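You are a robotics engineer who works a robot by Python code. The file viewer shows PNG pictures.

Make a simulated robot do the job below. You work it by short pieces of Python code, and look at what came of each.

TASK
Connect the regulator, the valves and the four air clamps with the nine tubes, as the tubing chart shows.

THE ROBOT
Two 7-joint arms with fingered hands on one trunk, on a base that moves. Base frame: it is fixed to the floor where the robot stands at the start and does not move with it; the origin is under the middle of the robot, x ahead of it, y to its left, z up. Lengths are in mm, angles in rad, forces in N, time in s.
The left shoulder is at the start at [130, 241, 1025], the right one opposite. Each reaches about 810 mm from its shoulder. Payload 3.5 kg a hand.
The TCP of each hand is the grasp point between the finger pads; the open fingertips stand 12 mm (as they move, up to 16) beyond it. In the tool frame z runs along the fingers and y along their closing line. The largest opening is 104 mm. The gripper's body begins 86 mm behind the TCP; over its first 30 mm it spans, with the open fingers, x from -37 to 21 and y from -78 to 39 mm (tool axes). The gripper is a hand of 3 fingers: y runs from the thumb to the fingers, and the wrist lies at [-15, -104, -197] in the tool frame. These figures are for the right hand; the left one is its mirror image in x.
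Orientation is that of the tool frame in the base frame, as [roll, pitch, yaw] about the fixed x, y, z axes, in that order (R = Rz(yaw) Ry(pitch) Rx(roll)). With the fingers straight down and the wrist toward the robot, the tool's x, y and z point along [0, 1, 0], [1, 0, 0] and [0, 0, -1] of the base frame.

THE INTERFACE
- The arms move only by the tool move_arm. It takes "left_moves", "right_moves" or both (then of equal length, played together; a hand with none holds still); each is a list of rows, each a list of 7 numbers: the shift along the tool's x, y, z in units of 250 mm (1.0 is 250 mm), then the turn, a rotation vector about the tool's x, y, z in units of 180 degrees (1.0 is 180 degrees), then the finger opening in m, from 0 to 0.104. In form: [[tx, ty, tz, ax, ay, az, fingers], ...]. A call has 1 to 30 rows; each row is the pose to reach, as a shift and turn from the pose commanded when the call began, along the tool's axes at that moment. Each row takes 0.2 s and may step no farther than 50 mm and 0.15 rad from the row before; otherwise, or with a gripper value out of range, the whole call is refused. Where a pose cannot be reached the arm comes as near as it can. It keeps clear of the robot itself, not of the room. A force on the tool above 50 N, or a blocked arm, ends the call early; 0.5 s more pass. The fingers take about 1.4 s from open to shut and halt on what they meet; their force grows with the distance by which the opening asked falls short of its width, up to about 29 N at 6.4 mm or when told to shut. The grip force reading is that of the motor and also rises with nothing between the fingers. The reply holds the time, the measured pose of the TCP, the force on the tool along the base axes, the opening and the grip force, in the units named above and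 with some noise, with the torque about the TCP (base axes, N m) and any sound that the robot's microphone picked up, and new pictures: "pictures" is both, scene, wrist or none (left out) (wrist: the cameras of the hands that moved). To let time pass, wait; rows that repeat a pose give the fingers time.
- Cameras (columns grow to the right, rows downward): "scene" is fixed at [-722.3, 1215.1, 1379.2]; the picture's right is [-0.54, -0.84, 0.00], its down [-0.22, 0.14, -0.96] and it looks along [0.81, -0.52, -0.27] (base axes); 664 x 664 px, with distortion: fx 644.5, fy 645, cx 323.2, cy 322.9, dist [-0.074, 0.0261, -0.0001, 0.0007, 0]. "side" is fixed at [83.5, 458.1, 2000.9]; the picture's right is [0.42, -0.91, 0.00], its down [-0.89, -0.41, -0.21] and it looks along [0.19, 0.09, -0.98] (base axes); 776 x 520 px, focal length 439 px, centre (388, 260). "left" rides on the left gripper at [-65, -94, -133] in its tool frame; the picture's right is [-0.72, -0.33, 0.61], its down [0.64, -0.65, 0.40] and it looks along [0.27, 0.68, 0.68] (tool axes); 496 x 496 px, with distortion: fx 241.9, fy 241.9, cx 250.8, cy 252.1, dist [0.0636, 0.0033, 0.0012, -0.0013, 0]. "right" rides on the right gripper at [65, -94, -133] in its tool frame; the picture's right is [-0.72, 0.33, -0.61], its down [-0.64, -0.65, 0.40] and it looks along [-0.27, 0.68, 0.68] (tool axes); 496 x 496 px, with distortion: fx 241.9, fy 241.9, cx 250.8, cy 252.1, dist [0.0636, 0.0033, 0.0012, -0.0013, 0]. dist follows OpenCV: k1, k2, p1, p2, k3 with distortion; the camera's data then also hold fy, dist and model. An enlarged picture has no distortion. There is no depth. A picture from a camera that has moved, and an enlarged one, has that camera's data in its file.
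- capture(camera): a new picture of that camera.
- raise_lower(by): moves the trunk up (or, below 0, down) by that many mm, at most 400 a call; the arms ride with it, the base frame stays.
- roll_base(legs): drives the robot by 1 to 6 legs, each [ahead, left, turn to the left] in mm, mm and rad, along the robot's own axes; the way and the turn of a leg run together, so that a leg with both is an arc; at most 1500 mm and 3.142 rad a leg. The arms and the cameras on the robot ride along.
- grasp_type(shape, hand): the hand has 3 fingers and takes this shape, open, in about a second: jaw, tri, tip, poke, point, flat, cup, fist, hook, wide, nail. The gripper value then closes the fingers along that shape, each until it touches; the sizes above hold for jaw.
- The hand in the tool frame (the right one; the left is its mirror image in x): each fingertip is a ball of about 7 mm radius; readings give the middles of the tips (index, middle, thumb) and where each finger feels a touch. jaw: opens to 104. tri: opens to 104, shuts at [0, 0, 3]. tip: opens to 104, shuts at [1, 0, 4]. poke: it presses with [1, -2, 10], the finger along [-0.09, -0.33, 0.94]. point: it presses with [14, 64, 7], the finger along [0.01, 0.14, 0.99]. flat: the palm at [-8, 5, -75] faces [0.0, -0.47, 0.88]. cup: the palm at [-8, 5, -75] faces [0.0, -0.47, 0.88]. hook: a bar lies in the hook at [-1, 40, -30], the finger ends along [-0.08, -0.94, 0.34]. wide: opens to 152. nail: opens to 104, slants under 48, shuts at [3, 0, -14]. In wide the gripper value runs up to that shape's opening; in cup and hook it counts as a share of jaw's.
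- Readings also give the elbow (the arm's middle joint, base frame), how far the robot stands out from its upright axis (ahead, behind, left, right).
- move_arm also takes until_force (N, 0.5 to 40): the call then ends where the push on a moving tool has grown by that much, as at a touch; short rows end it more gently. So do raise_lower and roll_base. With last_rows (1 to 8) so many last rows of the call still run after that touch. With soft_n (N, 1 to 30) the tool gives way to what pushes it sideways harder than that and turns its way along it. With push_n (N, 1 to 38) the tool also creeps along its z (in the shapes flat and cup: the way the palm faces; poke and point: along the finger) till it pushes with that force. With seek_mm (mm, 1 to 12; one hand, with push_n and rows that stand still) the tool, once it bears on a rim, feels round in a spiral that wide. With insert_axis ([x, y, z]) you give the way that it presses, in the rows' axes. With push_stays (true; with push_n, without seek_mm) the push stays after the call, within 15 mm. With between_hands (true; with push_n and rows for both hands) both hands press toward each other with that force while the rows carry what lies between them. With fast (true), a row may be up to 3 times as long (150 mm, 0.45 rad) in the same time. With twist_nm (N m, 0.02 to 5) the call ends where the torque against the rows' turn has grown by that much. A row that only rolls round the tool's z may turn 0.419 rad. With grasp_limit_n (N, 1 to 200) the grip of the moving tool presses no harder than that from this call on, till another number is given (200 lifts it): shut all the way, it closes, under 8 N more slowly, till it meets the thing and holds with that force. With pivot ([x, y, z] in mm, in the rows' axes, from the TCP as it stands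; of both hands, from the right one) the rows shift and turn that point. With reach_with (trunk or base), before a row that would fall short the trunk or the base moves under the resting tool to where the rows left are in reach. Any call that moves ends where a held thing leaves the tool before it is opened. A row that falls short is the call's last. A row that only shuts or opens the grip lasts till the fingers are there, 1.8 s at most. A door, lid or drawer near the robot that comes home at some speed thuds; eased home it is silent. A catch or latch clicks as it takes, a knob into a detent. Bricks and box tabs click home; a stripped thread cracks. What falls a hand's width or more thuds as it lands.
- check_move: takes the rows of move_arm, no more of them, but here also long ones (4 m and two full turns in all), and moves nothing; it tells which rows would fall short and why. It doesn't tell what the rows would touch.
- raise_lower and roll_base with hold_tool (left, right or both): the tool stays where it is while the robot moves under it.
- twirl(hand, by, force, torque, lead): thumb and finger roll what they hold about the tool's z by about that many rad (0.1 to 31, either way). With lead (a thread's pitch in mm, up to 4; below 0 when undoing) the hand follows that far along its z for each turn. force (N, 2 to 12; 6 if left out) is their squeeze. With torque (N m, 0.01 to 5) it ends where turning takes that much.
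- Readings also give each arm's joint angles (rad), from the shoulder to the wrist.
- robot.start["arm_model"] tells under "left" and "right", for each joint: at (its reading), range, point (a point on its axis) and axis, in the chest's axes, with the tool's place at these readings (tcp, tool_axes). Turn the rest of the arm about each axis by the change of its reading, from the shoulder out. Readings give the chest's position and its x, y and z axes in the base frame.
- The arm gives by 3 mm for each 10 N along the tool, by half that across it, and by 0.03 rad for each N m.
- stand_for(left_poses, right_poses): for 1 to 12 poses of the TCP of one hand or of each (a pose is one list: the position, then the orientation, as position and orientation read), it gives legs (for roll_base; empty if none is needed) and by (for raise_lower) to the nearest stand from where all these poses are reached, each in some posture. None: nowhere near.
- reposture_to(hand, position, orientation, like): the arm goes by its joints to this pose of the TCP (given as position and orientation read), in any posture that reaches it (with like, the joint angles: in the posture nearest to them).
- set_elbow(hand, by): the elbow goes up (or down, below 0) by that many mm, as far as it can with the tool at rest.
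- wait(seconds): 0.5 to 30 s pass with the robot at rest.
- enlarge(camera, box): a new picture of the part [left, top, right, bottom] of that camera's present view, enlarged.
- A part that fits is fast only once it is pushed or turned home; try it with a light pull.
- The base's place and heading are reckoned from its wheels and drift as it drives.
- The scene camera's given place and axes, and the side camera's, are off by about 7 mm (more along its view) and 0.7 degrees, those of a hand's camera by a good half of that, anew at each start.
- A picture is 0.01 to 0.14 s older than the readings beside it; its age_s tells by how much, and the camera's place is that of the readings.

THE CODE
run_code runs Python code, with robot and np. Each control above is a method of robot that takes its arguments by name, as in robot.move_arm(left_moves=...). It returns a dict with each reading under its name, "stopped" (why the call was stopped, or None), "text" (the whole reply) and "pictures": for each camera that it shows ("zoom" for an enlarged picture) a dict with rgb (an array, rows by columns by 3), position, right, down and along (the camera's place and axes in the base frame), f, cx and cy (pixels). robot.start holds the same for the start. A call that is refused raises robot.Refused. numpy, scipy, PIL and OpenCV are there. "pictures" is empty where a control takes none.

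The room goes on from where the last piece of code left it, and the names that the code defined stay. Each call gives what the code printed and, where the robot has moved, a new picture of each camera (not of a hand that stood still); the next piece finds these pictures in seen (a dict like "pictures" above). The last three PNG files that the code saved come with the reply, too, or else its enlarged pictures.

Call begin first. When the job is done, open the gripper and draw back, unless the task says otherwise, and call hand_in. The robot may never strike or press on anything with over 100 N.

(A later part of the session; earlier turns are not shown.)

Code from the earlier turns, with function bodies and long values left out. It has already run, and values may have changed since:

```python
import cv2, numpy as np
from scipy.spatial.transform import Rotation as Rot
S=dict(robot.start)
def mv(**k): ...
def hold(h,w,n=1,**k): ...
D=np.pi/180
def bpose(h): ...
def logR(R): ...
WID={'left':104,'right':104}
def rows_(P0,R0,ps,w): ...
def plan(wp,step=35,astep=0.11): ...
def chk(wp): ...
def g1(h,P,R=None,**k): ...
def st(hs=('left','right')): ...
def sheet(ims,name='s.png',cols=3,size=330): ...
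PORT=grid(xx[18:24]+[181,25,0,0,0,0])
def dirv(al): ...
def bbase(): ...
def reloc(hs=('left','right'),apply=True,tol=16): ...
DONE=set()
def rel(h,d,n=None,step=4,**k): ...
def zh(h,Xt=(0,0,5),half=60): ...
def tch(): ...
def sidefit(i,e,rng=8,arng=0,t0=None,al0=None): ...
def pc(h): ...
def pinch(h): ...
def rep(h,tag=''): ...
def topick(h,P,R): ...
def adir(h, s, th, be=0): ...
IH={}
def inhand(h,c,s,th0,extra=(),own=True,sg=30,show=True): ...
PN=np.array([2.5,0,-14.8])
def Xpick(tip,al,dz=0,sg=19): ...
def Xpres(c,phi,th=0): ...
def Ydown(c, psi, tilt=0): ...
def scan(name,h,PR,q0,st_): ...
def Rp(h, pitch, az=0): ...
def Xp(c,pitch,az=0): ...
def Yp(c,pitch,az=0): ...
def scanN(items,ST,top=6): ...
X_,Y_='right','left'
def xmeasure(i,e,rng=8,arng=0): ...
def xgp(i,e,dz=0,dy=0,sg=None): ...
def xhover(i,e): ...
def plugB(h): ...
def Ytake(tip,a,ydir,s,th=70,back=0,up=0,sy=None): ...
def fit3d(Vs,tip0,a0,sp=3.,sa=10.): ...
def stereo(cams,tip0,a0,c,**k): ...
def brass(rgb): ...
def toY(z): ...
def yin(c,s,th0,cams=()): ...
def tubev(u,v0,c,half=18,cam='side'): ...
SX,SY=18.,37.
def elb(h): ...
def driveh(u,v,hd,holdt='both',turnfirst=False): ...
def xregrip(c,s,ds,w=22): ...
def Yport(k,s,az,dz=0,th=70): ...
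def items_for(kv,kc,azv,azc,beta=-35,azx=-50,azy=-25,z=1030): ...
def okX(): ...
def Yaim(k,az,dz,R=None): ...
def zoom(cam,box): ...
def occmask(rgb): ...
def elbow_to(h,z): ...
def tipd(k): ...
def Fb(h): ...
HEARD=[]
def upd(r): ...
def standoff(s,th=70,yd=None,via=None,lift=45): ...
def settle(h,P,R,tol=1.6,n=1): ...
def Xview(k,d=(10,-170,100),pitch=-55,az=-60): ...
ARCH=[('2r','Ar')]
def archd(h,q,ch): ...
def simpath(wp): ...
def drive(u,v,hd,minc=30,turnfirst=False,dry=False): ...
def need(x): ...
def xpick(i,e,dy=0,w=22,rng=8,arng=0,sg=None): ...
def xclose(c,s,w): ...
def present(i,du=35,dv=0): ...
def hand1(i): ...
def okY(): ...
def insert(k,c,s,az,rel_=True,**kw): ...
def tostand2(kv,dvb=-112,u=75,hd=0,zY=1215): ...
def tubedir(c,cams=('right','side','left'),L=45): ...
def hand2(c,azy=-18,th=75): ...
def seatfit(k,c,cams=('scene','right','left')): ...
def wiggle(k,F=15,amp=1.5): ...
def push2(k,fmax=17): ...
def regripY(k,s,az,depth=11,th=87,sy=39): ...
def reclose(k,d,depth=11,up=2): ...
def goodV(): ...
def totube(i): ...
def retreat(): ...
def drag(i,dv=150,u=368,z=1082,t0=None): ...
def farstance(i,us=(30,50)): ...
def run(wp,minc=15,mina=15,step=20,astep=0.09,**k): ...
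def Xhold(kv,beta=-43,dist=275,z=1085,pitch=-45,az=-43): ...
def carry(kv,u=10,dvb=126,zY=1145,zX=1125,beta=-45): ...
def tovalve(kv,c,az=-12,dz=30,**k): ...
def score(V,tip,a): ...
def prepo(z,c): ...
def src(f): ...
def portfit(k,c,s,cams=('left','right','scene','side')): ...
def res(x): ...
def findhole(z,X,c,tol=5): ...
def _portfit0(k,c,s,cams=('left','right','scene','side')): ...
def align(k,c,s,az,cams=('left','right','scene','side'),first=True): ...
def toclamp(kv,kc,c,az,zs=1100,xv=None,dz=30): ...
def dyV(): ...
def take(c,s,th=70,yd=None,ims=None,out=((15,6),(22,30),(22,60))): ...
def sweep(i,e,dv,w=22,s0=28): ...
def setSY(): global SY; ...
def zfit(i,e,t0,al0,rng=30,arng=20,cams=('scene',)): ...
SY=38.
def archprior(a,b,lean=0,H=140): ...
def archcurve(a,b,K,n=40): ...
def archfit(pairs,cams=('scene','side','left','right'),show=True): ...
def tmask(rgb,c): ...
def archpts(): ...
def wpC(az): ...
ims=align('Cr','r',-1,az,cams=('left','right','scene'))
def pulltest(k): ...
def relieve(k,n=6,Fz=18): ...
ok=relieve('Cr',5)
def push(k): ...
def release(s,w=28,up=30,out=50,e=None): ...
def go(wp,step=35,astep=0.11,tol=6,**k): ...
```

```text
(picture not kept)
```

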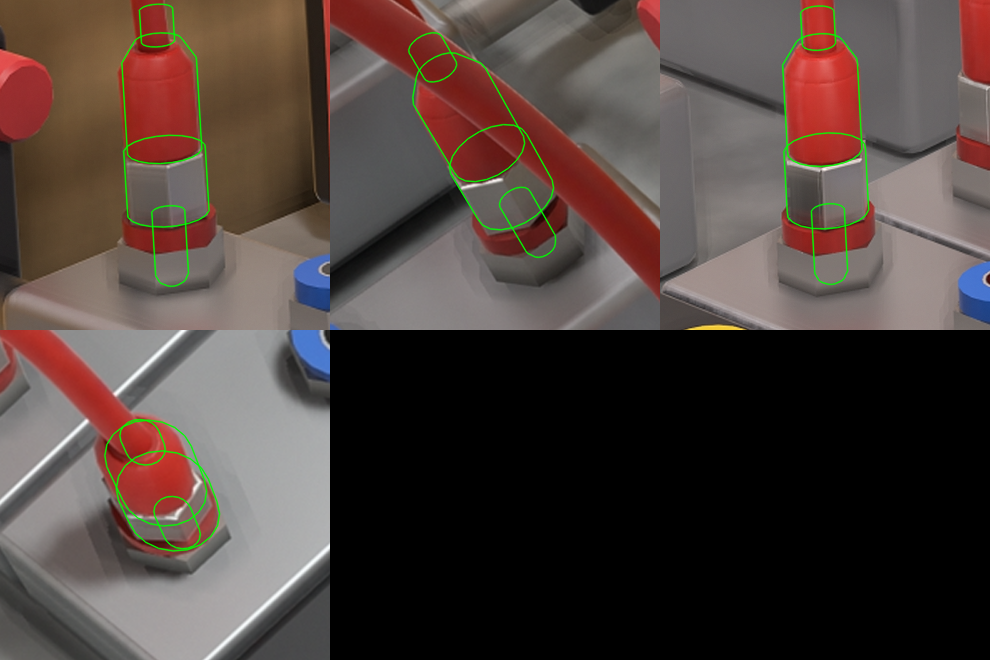

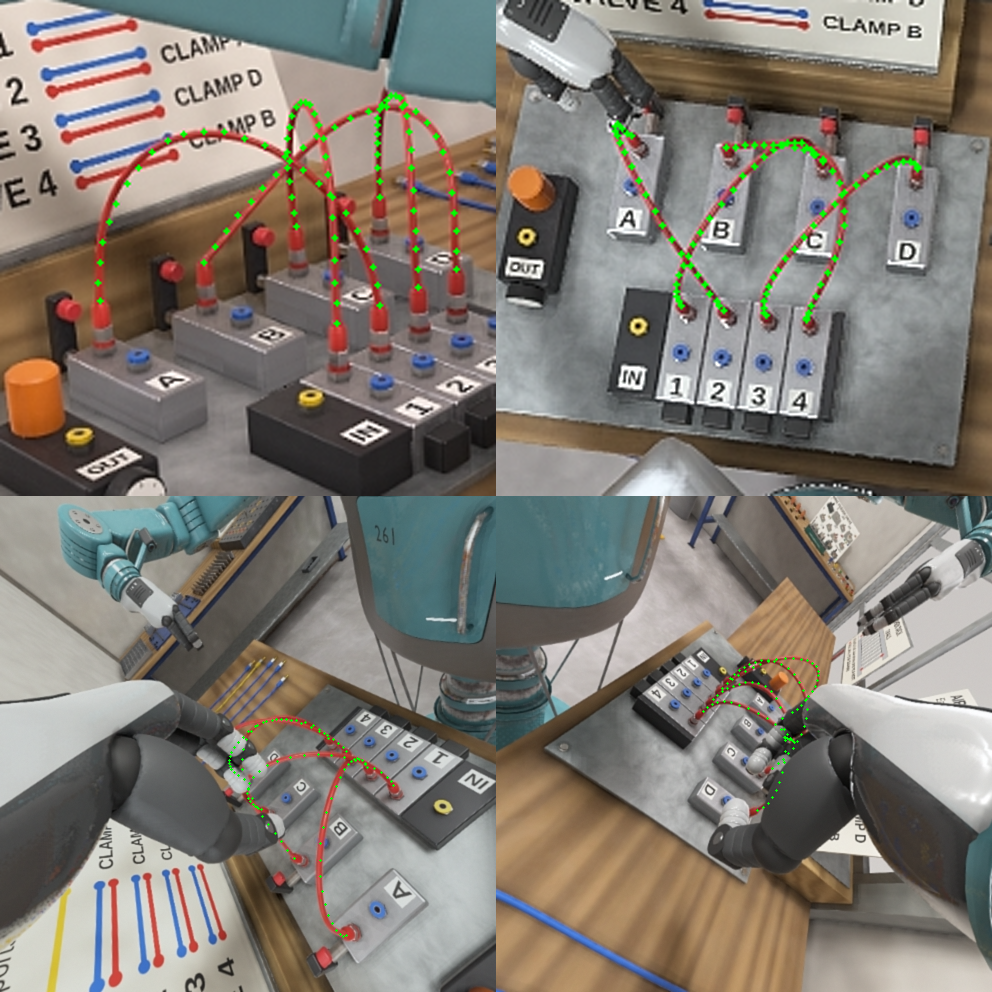

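```python
def run(wp,minc=15,mina=15,step=20,astep=0.09,marc=8,**k):
    res,ad=simpath(wp); c=chk(wp)['text'].split('\n')[0]
    if not c.startswith('every') or min(r[1] for r in res.values())<minc or ad<mina or min(min(r[4:6]) for r in res.values())<marc: print('NOT RUN',c); return False
    return go(wp,step=step,astep=astep,**k)
totube(2); ims=[sidefit(2,'n',8,6)]
ok,im=xpick(2,'n',sg=19,rng=12); ims+=im; print(ok)
if ok: ims+=present(2,du=30)
sheet(ims); st()
```

```text
drive c243 a129 base [ -4.4 338.7 -19.4] None
reloc {'left': 1, 'right': 8} [ 3.49  2.75 -0.15] yaw mrad -4.5 res med 0.17 max 1.13
side 2 n [340.52 236.69 846.2 ] 179.6 385
  sim r m0.58 c53 ch101 e0 arch 348/270; arms 228
 plug [342.8 234.8 846.2] 179.1 score 562 moved [ 2.3 -1.9]
 touch [362.5 234.5 848.5] [[5.3, 13.9, -7.2], None, None]
 shut at z 847.4 gap 23.5 [[1.2, 6.1, -12.5], None, [3.4, -7.9, -14.8]]
 inhand right s 20.4 out 2.7 y 0.3 th -1.4 be 0.0 score [361]
True
 inhand right s 20.4 out 2.1 y 0.2 th -5.7 be -0.3 score [350]
left [ 499.9  408.4 1187.4] F [0.3, -0.6, 0.3] w 26.3 g 0.0 q [ 2.02  0.91 -1.55  1.49  2.34 -1.56 -0.89] m0.45 c269
right [405.  236.9 953.6] F [-0.1, 0.2, -0.5] w 8.1 g 29.1 q [ 1.14  0.56 -1.41  2.13  0.75 -0.81 -0.53] m0.38 c127
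at 1034 s; pictures: scene, right, left, side, blank.png, s.png
```

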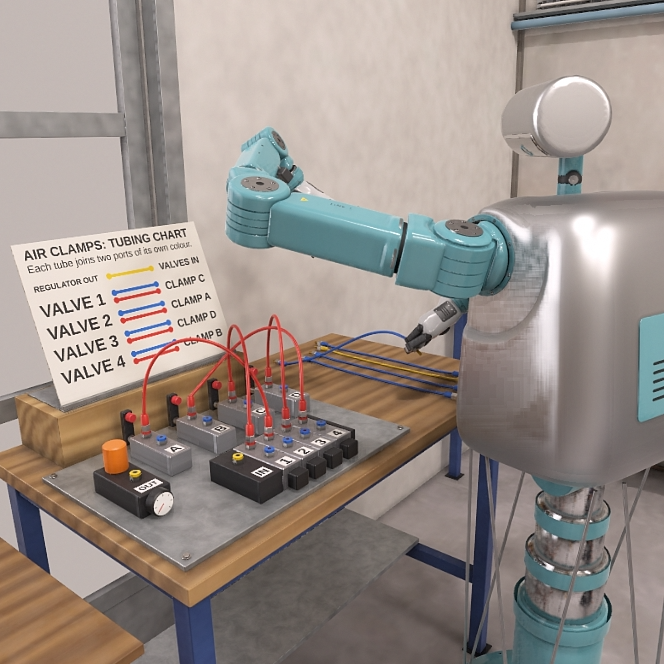

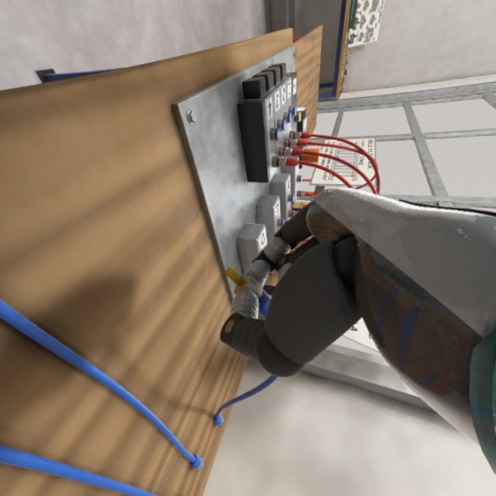

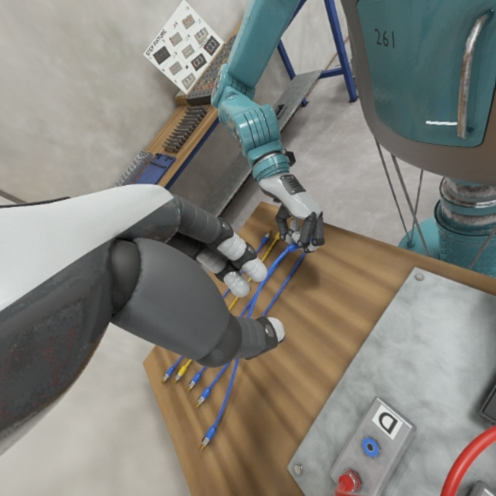

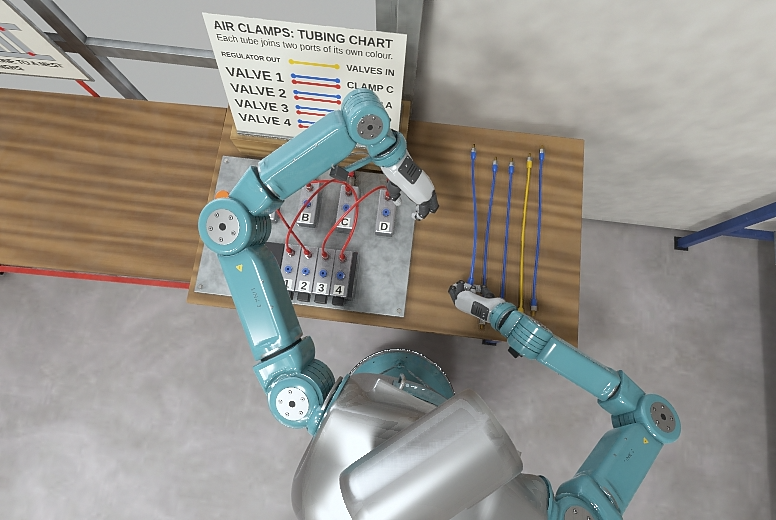

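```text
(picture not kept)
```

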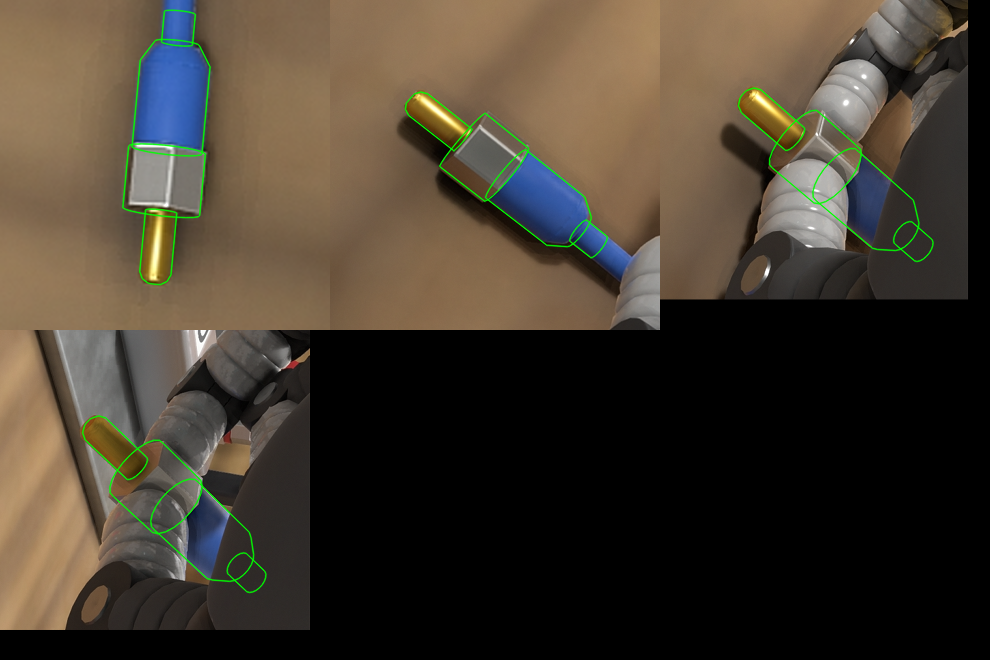

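```python
def setSY():
    global SY; SY=float(np.clip(IH[X_][2][0]+18.0,37.3,38.6))
setSY(); ok,ims=hand1(2); print(ok,SY,dyV())
if ok and goodV():
    ims.append(drag(2,dv=120,u=360,z=1092))
sheet(ims); st(); rep(Y_)
```

```text
sim l m0.50 c208 ch138 e0 arch 79/175; arms 84
 stereo shift [-1.8 -1.6  0.7] turn 3.7 a [-0.82 -0.05 -0.57] score [333, 268]
 approach None [-0.9 -0.7  0.5] [None, None, [-2.9, -27.0, 11.9]]
shut t 1043.0 pinch [407.8 236.4 972.4] F [0.5, -1.8, 0.1] w 3.4 g 11.9 [-9.3, 9.7, 5.0] [10.1, 7.6, 3.2] [-0.1, -10.4, 2.8] T [[-5.9, 5.6, 4.5], [4.9, 5.1, 2.4], [-0.6, -5.9, 3.0]]
shut t 1047.8 pinch [404.9 236.7 972.1] F [0.1, -0.2, 0.0] w 6.3 g 8.2 [-9.4, 10.6, 4.1] [8.7, 11.8, 4.2] [0.5, -9.5, 3.5] T [[-5.8, 6.0, 5.3], [4.9, 8.7, 2.1], [0.3, -4.0, 3.9]]
off t 1051.6 pinch [405.1 236.8 972.1] F [0.0, -0.6, 1.0] w 6.9 g 9.5 [-8.4, 8.2, 3.9] [8.7, 11.8, 4.2] [-0.7, -8.7, 2.5] T [[-4.7, 6.2, 4.1], [6.5, 8.9, 1.0], [1.4, -4.1, 3.1]]
True 38.40902511186133 3.6000000000000014
  sim r m0.15 c154 ch95 e0 arch 454/311; arms 59
  sim l m0.47 c177 ch155 e0 arch 71/156; arms 116
side 2 f [669.83 247.89 846.2 ] -16.1 362
left [ 359.3  355.8 1092.8] F [-0.7, -0.7, -1.0] w 6.2 g 11.3 q [ 1.76  0.9  -1.63  1.84  2.48 -1.29 -0.5 ] m0.39 c247
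right [472.4  47.8 987.1] F [-0.5, 0.3, -0.9] w 26.4 g 0.0 q [ 1.48  0.54 -1.35  1.23  1.95 -1.28 -1.39] m0.72 c167
 t 1057.3 pinch [ 356.7  355.3 1089.4] F [-0.7, -0.7, -1.0] w 6.2 g 11.3 [-7.7, 8.2, 3.4] [9.4, 12.6, 3.7] [0.6, -9.9, 2.4] T [[-5.6, 6.1, 3.6], [6.7, 8.3, 3.7], [0.7, -4.7, 2.4]]
at 1057 s; pictures: scene, right, left, side, blank.png, s.png
```

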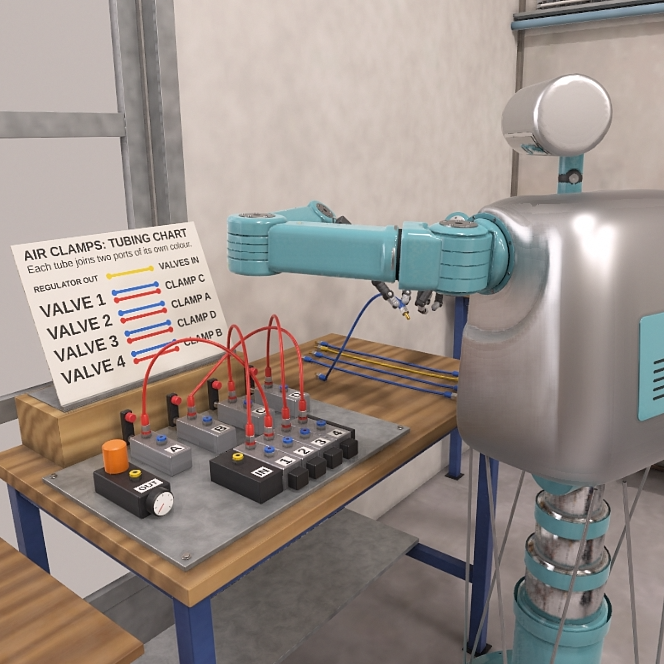

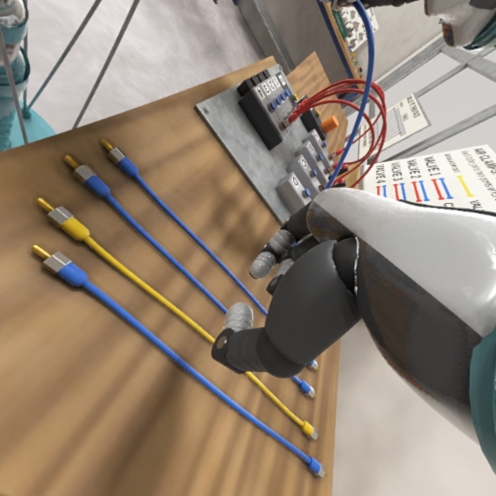

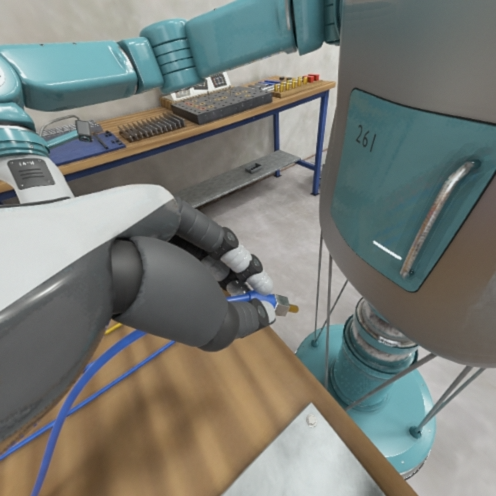

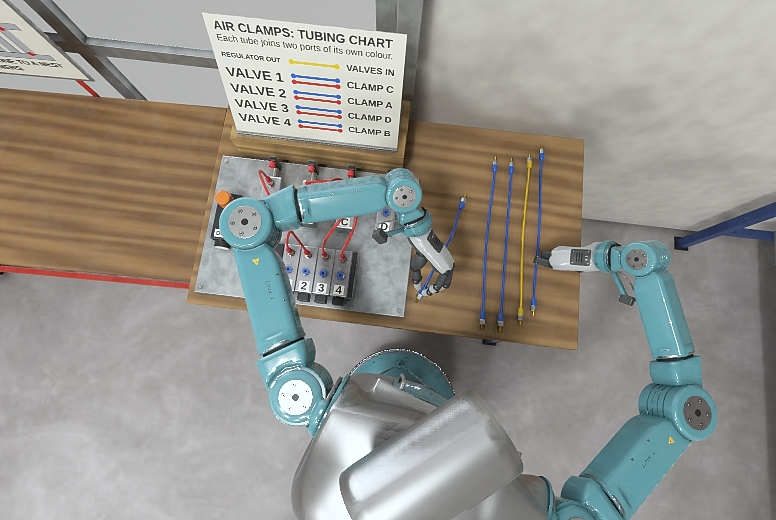

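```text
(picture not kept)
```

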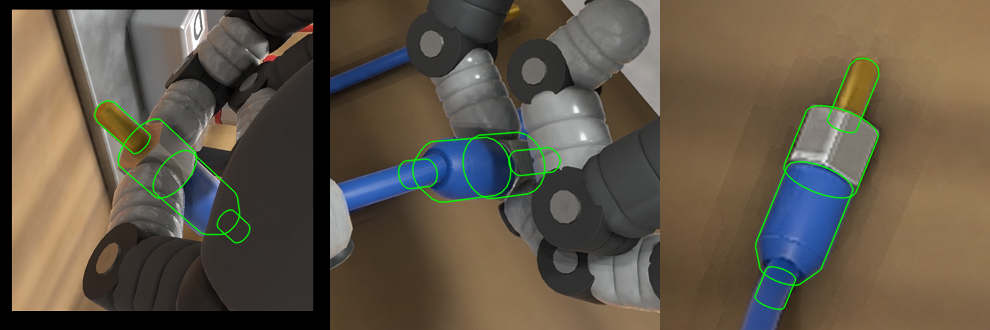

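```python
u,v,hd,z=farstance(2); need(driveh(u,v,hd)); reloc(); need(okY())
ok,ims=xpick(2,'f',sg=20,rng=12,arng=15); print(ok); sheet(ims); st(); rep(Y_)
```

```text
52 (50, np.float64(367.8874689254687), 5, 1228.1) [m0.91 c103 d128] [m0.75 c143 d122] [m0.55 c259 d223] [m0.52 c229 d95]
    [ 1.17  0.51 -1.26  0.98  1.71 -0.94 -0.99] [ 1.27  0.43 -1.22  0.79  1.75 -1.06 -1.08] [ 1.24  1.56 -1.26  1.96  2.08 -1.05 -1.32] [ 1.54  0.19 -1.33  1.54  2.26 -1.49 -0.38]
base [ 52.2 370.4   4.3] None
reloc {'left': 0, 'right': 4} [-6.82  1.66 -0.01] yaw mrad 11.4 res med 0.14 max 0.18
  sim r m0.62 c53 ch115 e0 arch 294/188; arms 161
 plug [669.2 245.7 846.2] -17.5 score 525 moved [-0.6 -2.2]
 touch [652.  255.3 847.7] [[5.6, 14.2, -7.4], None, None]
 shut at z 847.2 gap 22.8 [[4.0, 6.3, -14.1], None, [1.2, -7.8, -14.1]]
 inhand right s 17.7 out 3.1 y 0.1 th -2.1 be 4.9 score [398]
True
left [ 356.5  355.1 1092.9] F [-0.4, 0.3, -0.9] w 4.5 g 10.1 q [ 1.75  0.21 -1.6   1.51  2.5  -1.35 -0.56] m0.36 c248
right [655.7 253.  835.8] F [0.6, 0.2, -0.7] w 7.5 g 29.3 q [ 1.23  0.5  -1.36  0.94  1.81 -0.89 -0.99] m0.90 c17
 t 1074.5 pinch [ 353.8  354.6 1089.5] F [-0.4, 0.3, -0.9] w 4.5 g 10.1 [-9.6, 8.6, 3.8] [7.9, 11.7, 4.2] [0.4, -9.0, 3.3] T [[-4.8, 6.3, 4.8], [5.8, 7.9, 3.1], [1.9, -4.0, 3.6]]
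at 1075 s; pictures: scene, right, side, blank.png, s.png
```

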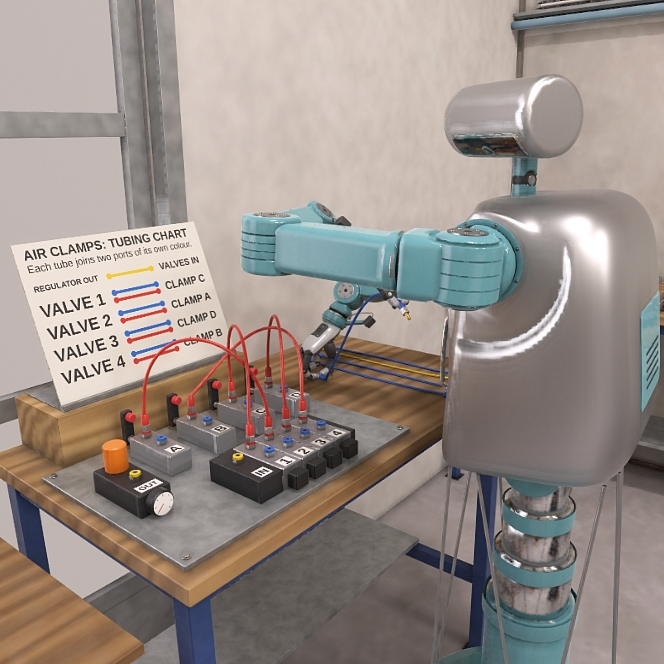

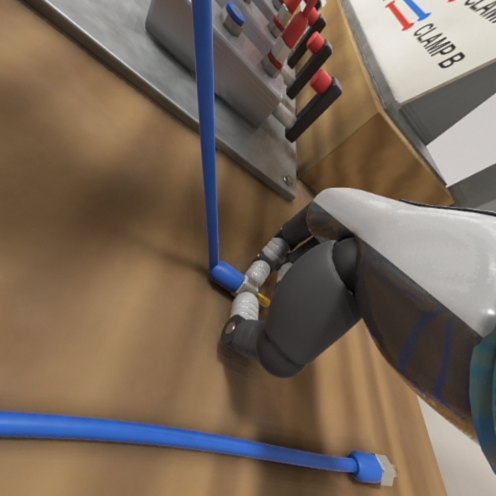

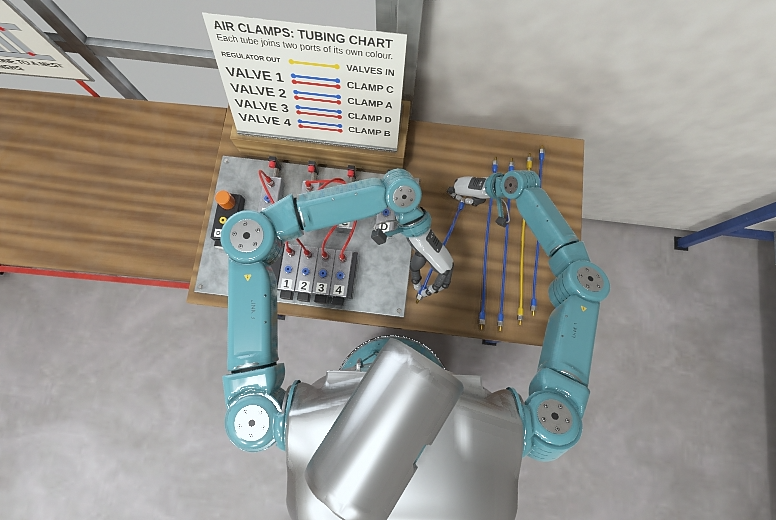

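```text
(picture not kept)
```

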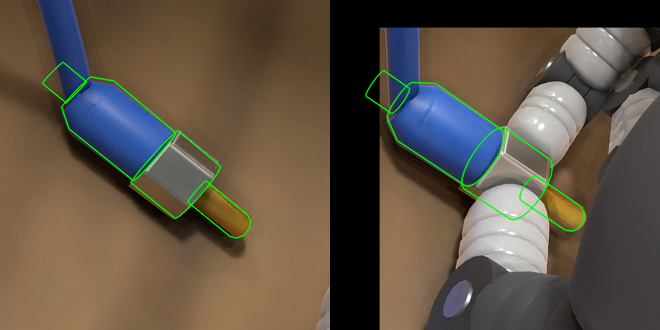

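```python
def carry(kv,u=None,dvb=126,zY=1160,zX=1145,beta=-45):
    du=PORT[kv][0]-437.5; u=10+du*0.85 if u is None else u
    vb=bbase()[1]; c=pinch(X_); g1(X_,bpose(X_)[0]+[-8,4,40],step=10)
    cy=np.array([425+du*0.5,vb+dvb,zY]); cx=cy+285*dirv(beta); cx[2]=zX; y0=pinch(Y_); ym=(y0+cy)/2; ym[2]=max(ym[2],zY-25)
    need(run({X_:[Xp([630+du*0.3,(c[1]+cx[1])/2,985],-22,-28),Xp(cx,-40,-45)],Y_:[Yp(ym,-18,-22),Yp(cy,8,-28)]})); need(okX() and okY())
    need(driveh(u,vb,20,turnfirst=True)); elbow_to(Y_,1240)
    if abs(PORT[kv][1]-dvb-bbase()[1])>12: need(drive(u,PORT[kv][1]-dvb,20))
    reloc(); need(okX() and okY())
carry('1b'); st(); rep(Y_); rep(X_)
ims=yin('b',1,74); sheet(ims)
for az in(-20,-12,-4):
    P,R=Yaim('1b',az,-14); simpath({Y_:[(P+[0,0,200],R),(P,R)],X_:[Xhold('1b',z=1140,dist=265),Xhold('1b',z=1125,dist=260)]})
```

```text
sim r m0.76 c81 ch139 e0 arch 285/157; l m0.42 c251 ch102 e0 arch 145/142; arms 208
base [-29.3 370.2  20.3] None
 elbow left [ 216.  736. 1283.]
 drive c153 a116 base [-28.6 559.9  20. ] None
reloc {'left': 8, 'right': 7} [ 2.97  0.65 -0.6 ] yaw mrad 6.1 res med 0.93 max 1.65
left [ 406.7  687.7 1164.2] F [-0.4, 0.1, -0.6] w 6.7 g 9.8 q [ 1.87  0.17 -1.39  1.17  2.26 -1.57 -1.36] m0.44 c282
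right [ 598.5  490.2 1131.5] F [0.6, 0.1, -0.6] w 7.0 g 29.2 q [ 1.57  0.97 -1.2   1.19  2.15 -1.26 -0.03] m0.71 c148
 t 1086.3 pinch [ 406.7  686.5 1160.1] F [-0.4, 0.1, -0.6] w 6.7 g 9.8 [-8.0, 8.0, 3.9] [9.0, 11.3, 2.8] [-0.5, -9.4, 1.9] T [[-4.4, 6.2, 4.5], [6.7, 7.9, 3.3], [1.6, -4.4, 3.3]]
 t 1086.3 pinch [ 603.9  484.9 1144.5] F [0.6, 0.1, -0.6] w 7.0 g 29.2 [4.2, 9.8, -14.1]  [3.1, -13.2, -16.3] T [[3.2, 5.9, -14.7], None, [2.1, -7.5, -14.5]]
 inhand left s 34.6 out -0.1 y 0.2 th 77.7 be -1.2 score [159]
  sim l m0.59 c44 ch103 e0 arch 100/36; r m0.71 c152 ch182 e0 arch 213/80; arms 254
  sim l m0.56 c44 ch99 e0 arch 110/36; r m0.71 c152 ch182 e0 arch 213/80; arms 248
  sim l m0.55 c44 ch98 e0 arch 121/33; r m0.71 c152 ch182 e0 arch 213/80; arms 242
at 1087 s; pictures: scene, right, left, side, blank.png, s.png
```

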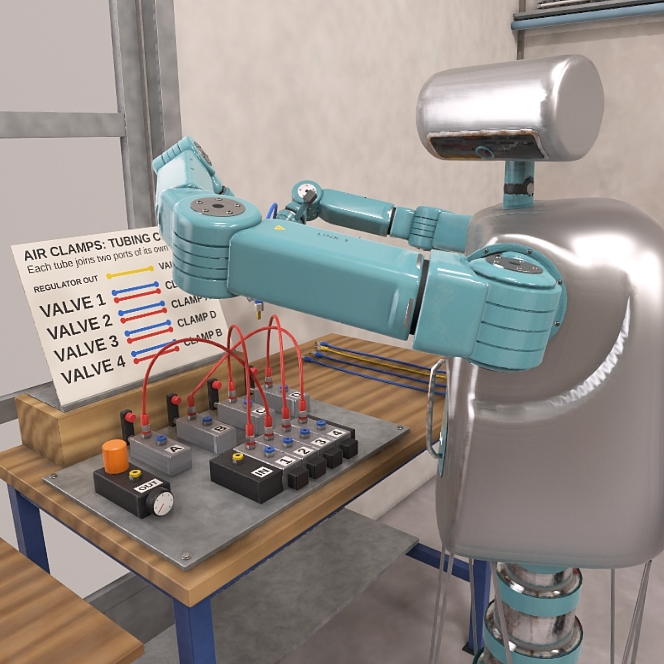

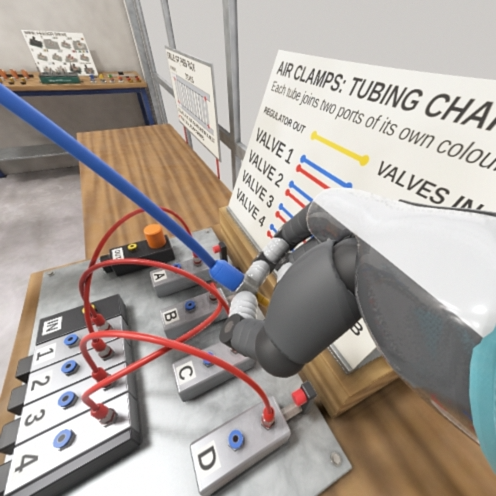

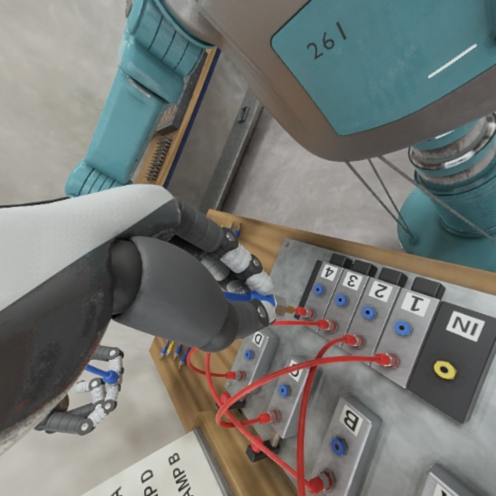

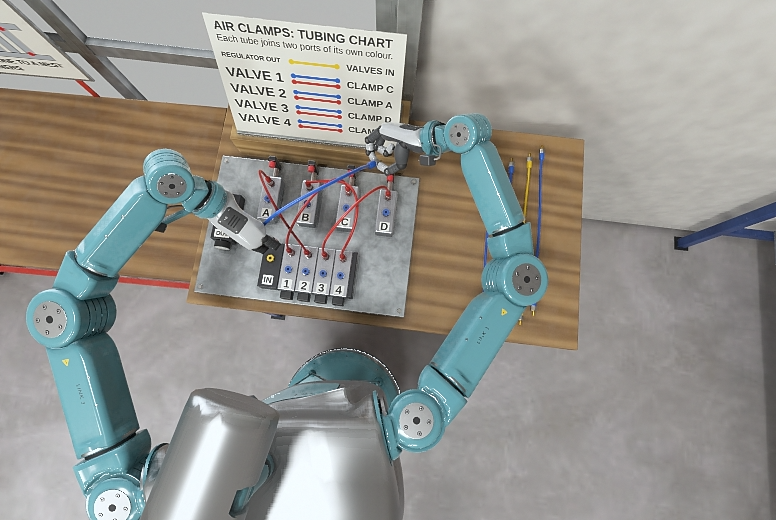

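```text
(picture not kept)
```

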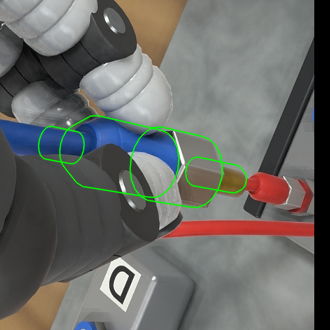

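```python
SY=36
ims=tovalve('1b','b',az=-14,z=1120,dist=262)
ims+=align('1b','b',1,-14); sheet(ims); rep(Y_)
```

```text
inhand left s 34.7 out -0.1 y 0.2 th 77.9 be -1.0 score [161]
  sim l m0.54 c258 ch98 e0 arch 250/137; r m0.68 c153 ch183 e0 arch 214/81; arms 240
 elbow left [ 185.  982. 1268.]
  sim l m0.76 c184 ch116 e0 arch 190/84; r m0.67 c155 ch183 e0 arch 211/77; arms 236
 elbow left [ 186.  993. 1230.]
  sim l m0.80 c89 ch120 e0 arch 127/43; arms 241
 elbow left [ 182.  988. 1187.]
 t 1095.6 pinch [392.8 690.4 966. ] F [-0.4, 0.3, 0.1] w 6.3 g 9.8 [-9.2, 8.0, 4.8] [10.5, 11.4, 4.3] [-0.5, -9.4, 1.9] T [[-4.1, 4.7, 5.0], [6.6, 9.7, 3.4], [1.0, -3.4, 3.3]]
 portfit 1b tip-port [ 1.8 -1.9 27. ] tilt [1.4 0. ] s 37.4 [ 1.  -1.1] [('left', (0.9900000095367432, 0.1, 0.4)), ('right', (0.9599999785423279, -0.0, -0.4)), ('scene', (0.9300000071525574, -0.0, -0.1))] [143, 160, 308]
 portfit 1b tip-port [-0.6  1.2 14.1] tilt [ 0.2 -0.2] s 37.4 [0.4 0. ] [('left', (0.9900000095367432, -0.3, -0.3)), ('right', (0.9599999785423279, -0.1, -0.4)), ('scene', (0.9100000262260437, 0.0, -0.0))] [119, 115, 305]
 portfit 1b tip-port [-0.3  0.6 14.1] tilt [-0.4  0.1] s 37.0 [ 0.4 -0.4] [('left', (0.9900000095367432, 0.0, 0.0)), ('right', (0.9599999785423279, -0.0, -0.3)), ('scene', (0.9200000166893005, 0.0, 0.0))] [124, 120, 304]
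 t 1099.2 pinch [392.2 692.  953.1] F [0.7, 0.1, -0.6] w 6.0 g 10.0 [-9.0, 6.7, 4.2] [10.5, 11.4, 4.3] [1.7, -9.8, 2.1] T [[-4.0, 5.5, 3.8], [7.7, 8.9, 2.9], [1.0, -4.1, 3.2]]
at 1099 s; pictures: scene, right, left, side, blank.png, s.png
```

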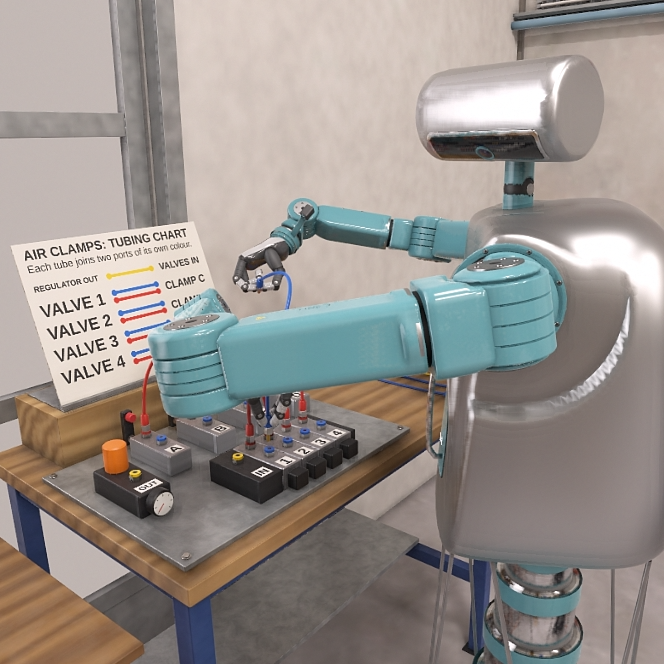

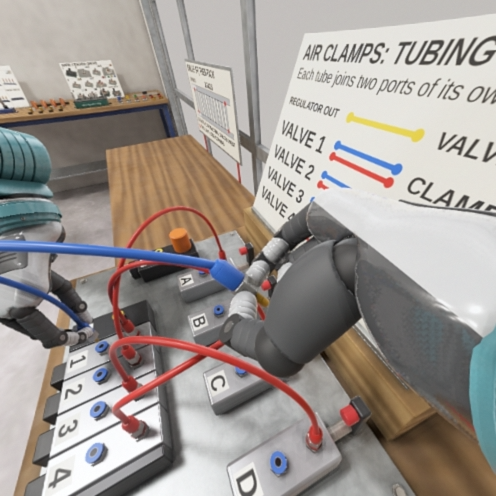

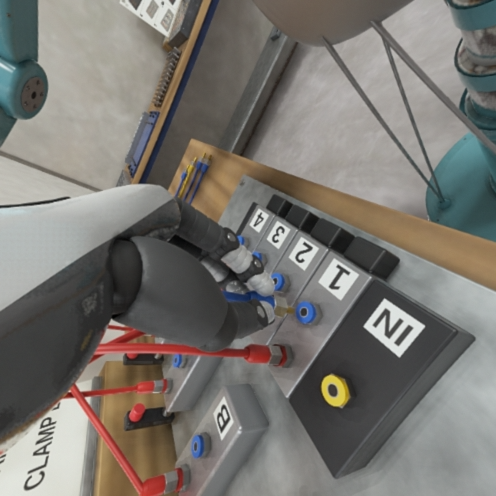

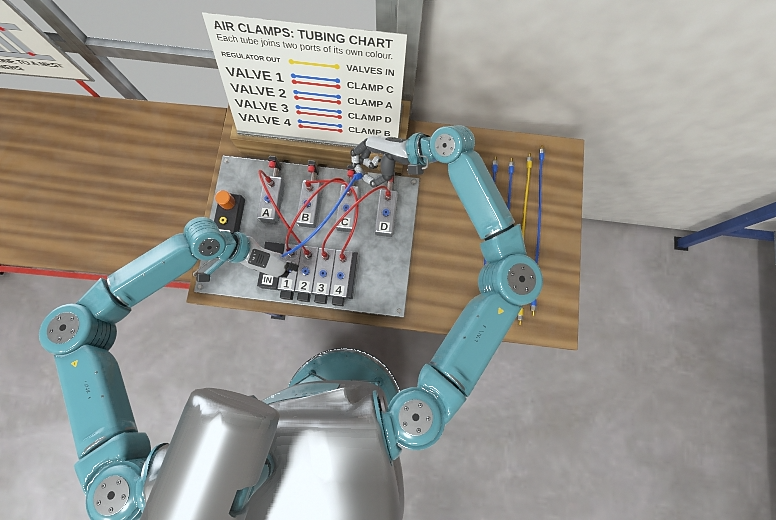

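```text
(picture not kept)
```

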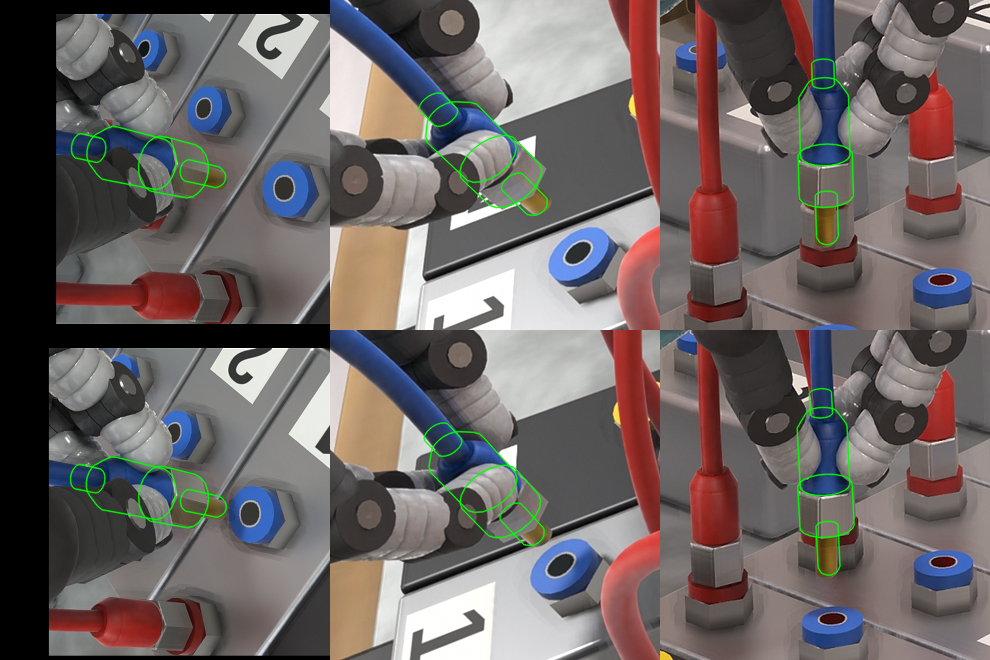

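```python
def finish(k,s,**kw):
    if np.hypot(*tipd(k)[:2])>1.6: print('not aligned'); return False
    if not push(k): print('no snap'); return False
    ok=pulltest(k); DONE.add(k); print(' snapped',k,'pull ok',ok); return release(s,**kw)
ok=finish('1b',1); print(ok); sheet(seatfit('1b','b',('scene','right')))
```

```text
entry None [-1.2  0.5 -3.8] [-0.7 -0.1  2.4]
  HEARD snap
 push depth/N -6/2 -8/4 -9/7 -9/9 -10/12 -12/14 -14/11 -15/13 [-0.7  1.8 13.1] [-0.01, -0.05, -0.01]
 pull -6.2 N (peak -4.7), tip depth -13.1
 snapped 1b pull ok True
  sim l m0.70 c69 ch125 e0 arch 130/53; arms 278
True
at 1117 s; pictures: scene, left, side, blank.png, s.png
```

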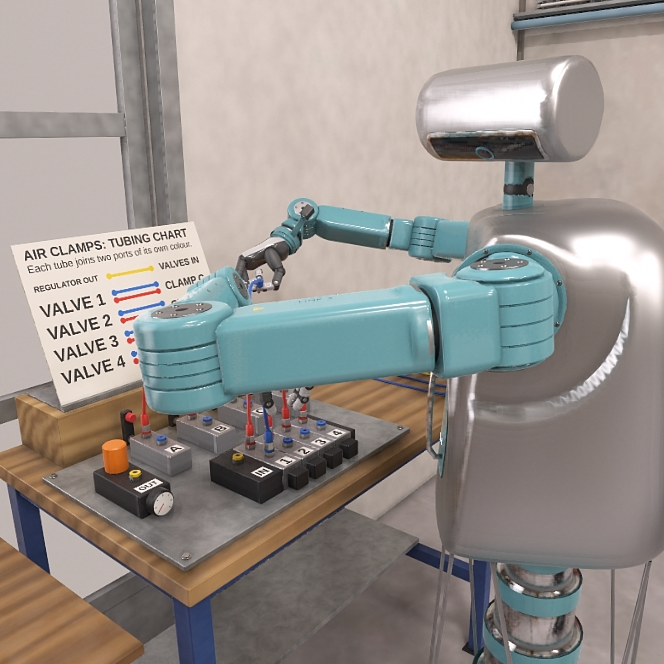

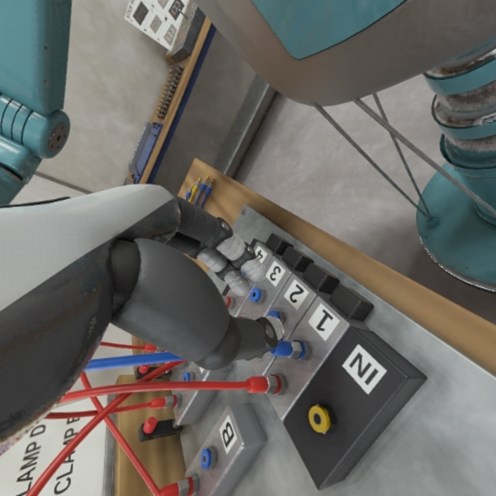

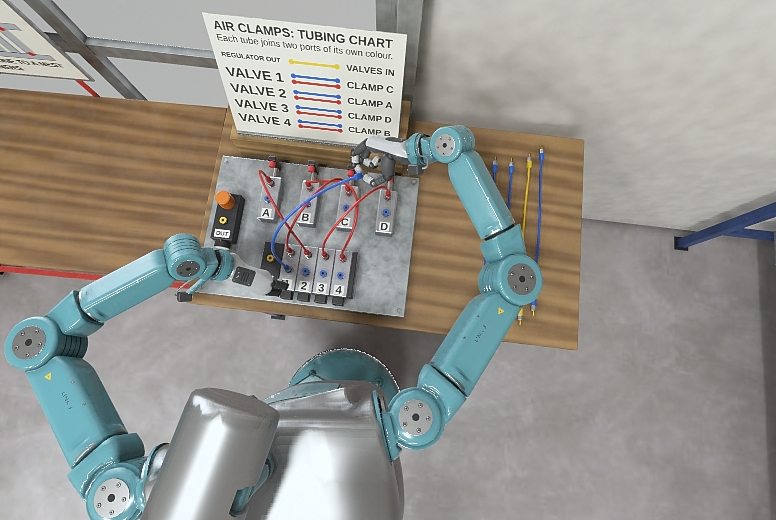

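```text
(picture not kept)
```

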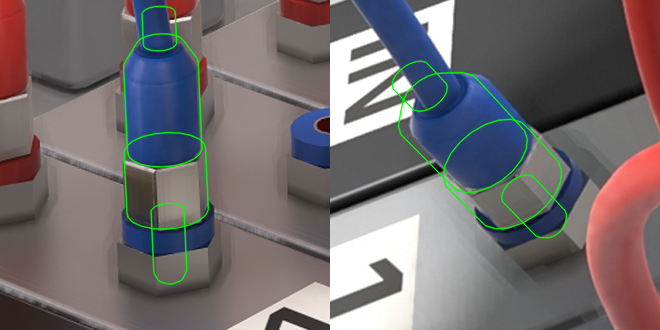

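```python
def tostand2(kv,dvb=-112,u=75,hd=0,zY=1235):
    c=pinch(Y_); WID[Y_]=32; v=PORT[kv][1]; du=PORT[kv][0]-437.5
    need(run({Y_:[Yp([c[0]-4,c[1]+5,1170],18,-12),Yp([420+du*.8,v+10,zY-10],15,-12),Yp([505+du*.5,v+15,zY],12,-15)]},step=30)); need(driveh(u,v+dvb,hd)); reloc(); need(okX())
tostand2('1b',dvb=-125,u=55,hd=-3); d=tubedir('b'); ims=inhand(X_,'b',-1,0,sg=SX); st(); sheet(ims+[zh(X_,PN,110)['rgb']])
```

```text
sim l m0.26 c149 ch52 e0 arch 202/110; arms 228
base [ 55.6 564.9  -2.6] None
reloc {'left': 7, 'right': 6} [-2.06 -2.69  0.42] yaw mrad -6.8 res med 0.36 max 0.51
 tube leaves az 126 el 18 (score 2.6 of 3); kink 29 toward az 96
 inhand right s 17.5 out 2.6 y 0.6 th -5.4 be 1.9 score [454]
left [ 481.7  709.5 1238.1] F [-0.4, -0.6, -0.5] w 33.1 g 0.1 q [ 2.    0.89 -1.3   1.76  2.23 -1.45 -0.82] m0.56 c337
right [ 576.8  518.3 1108.1] F [0.5, -0.5, 0.0] w 6.9 g 28.8 q [ 1.52  0.45 -1.23  1.17  2.14 -1.2  -0.01] m0.72 c157
at 1126 s; pictures: scene, right, left, side, blank.png, s.png
```

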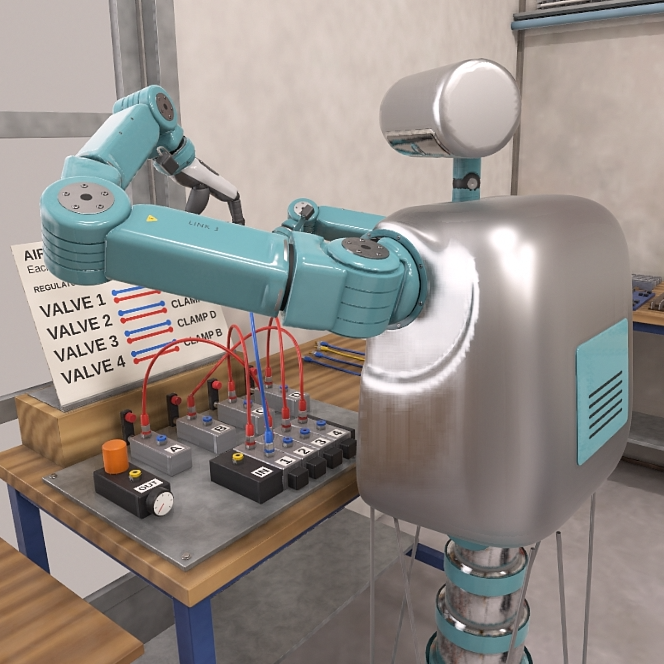

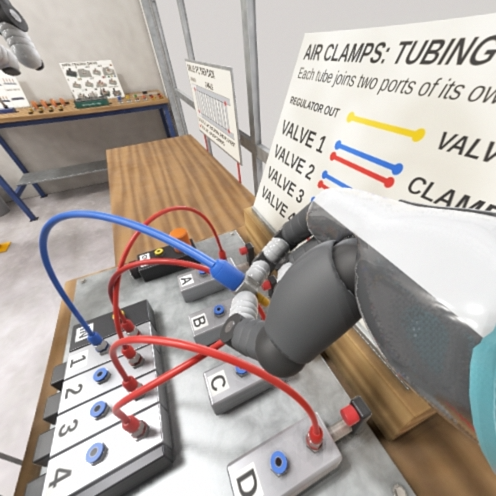

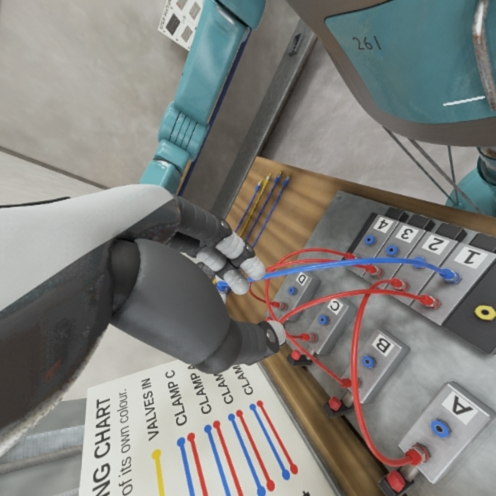

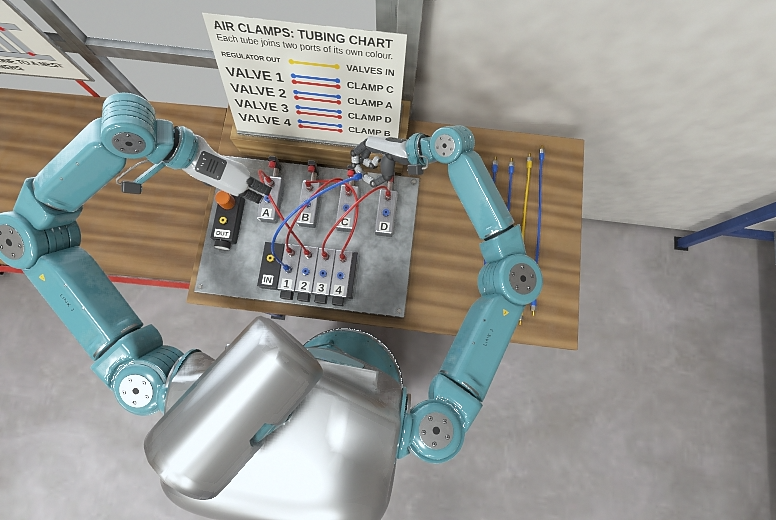

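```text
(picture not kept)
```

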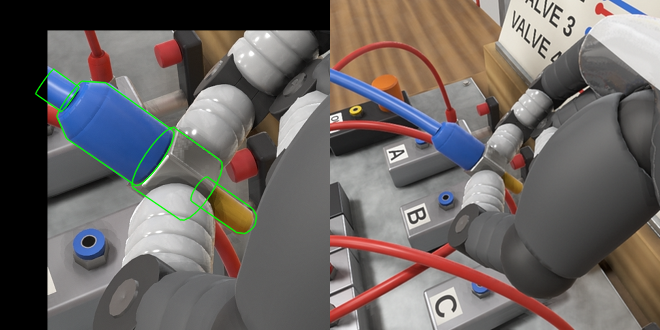

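```python
SY=38.
ok,ims=hand2('b',azy=-20,th=83); print(ok,dyV()); 
if ok: ims+=yin('b',-1,85,cams=('right',))
sheet(ims)
```

```text
sim l m0.65 c273 ch152 e0 arch 191/126; arms 97
 stereo shift [-1.1 -1.4  1.3] turn 3.6 a [ 0.59 -0.45 -0.67] score [443, 237]
 approach None [ 0.5  1.4 -0.3] None
shut t 1135.1 pinch [ 569.   520.  1133.3] F [0.9, -0.5, 0.0] w 5.7 g 10.7 [-8.7, 6.9, 3.1] [8.4, 7.8, 4.0] [0.4, -12.1, 3.3] T [[-5.8, 4.2, 2.7], [5.1, 4.7, 6.4], [0.4, -6.9, 3.0]]
off t 1138.3 pinch [ 568.9  520.1 1133. ] F [1.3, -0.3, 1.0] w 5.5 g 14.3 [-7.8, 7.1, 4.5] [7.0, 7.2, 3.6] [-0.9, -12.4, 1.7] T [[-5.3, 4.4, 3.6], [4.8, 4.7, 5.7], [1.1, -7.0, 2.2]]
  sim r m0.64 c140 ch128 e0 arch 245/102; arms 76
True 0.0
 inhand left s 36.9 out -0.2 y 0.1 th 85.6 be -2.4 score [145, 82]
at 1139 s; pictures: scene, right, left, side, blank.png, s.png
```

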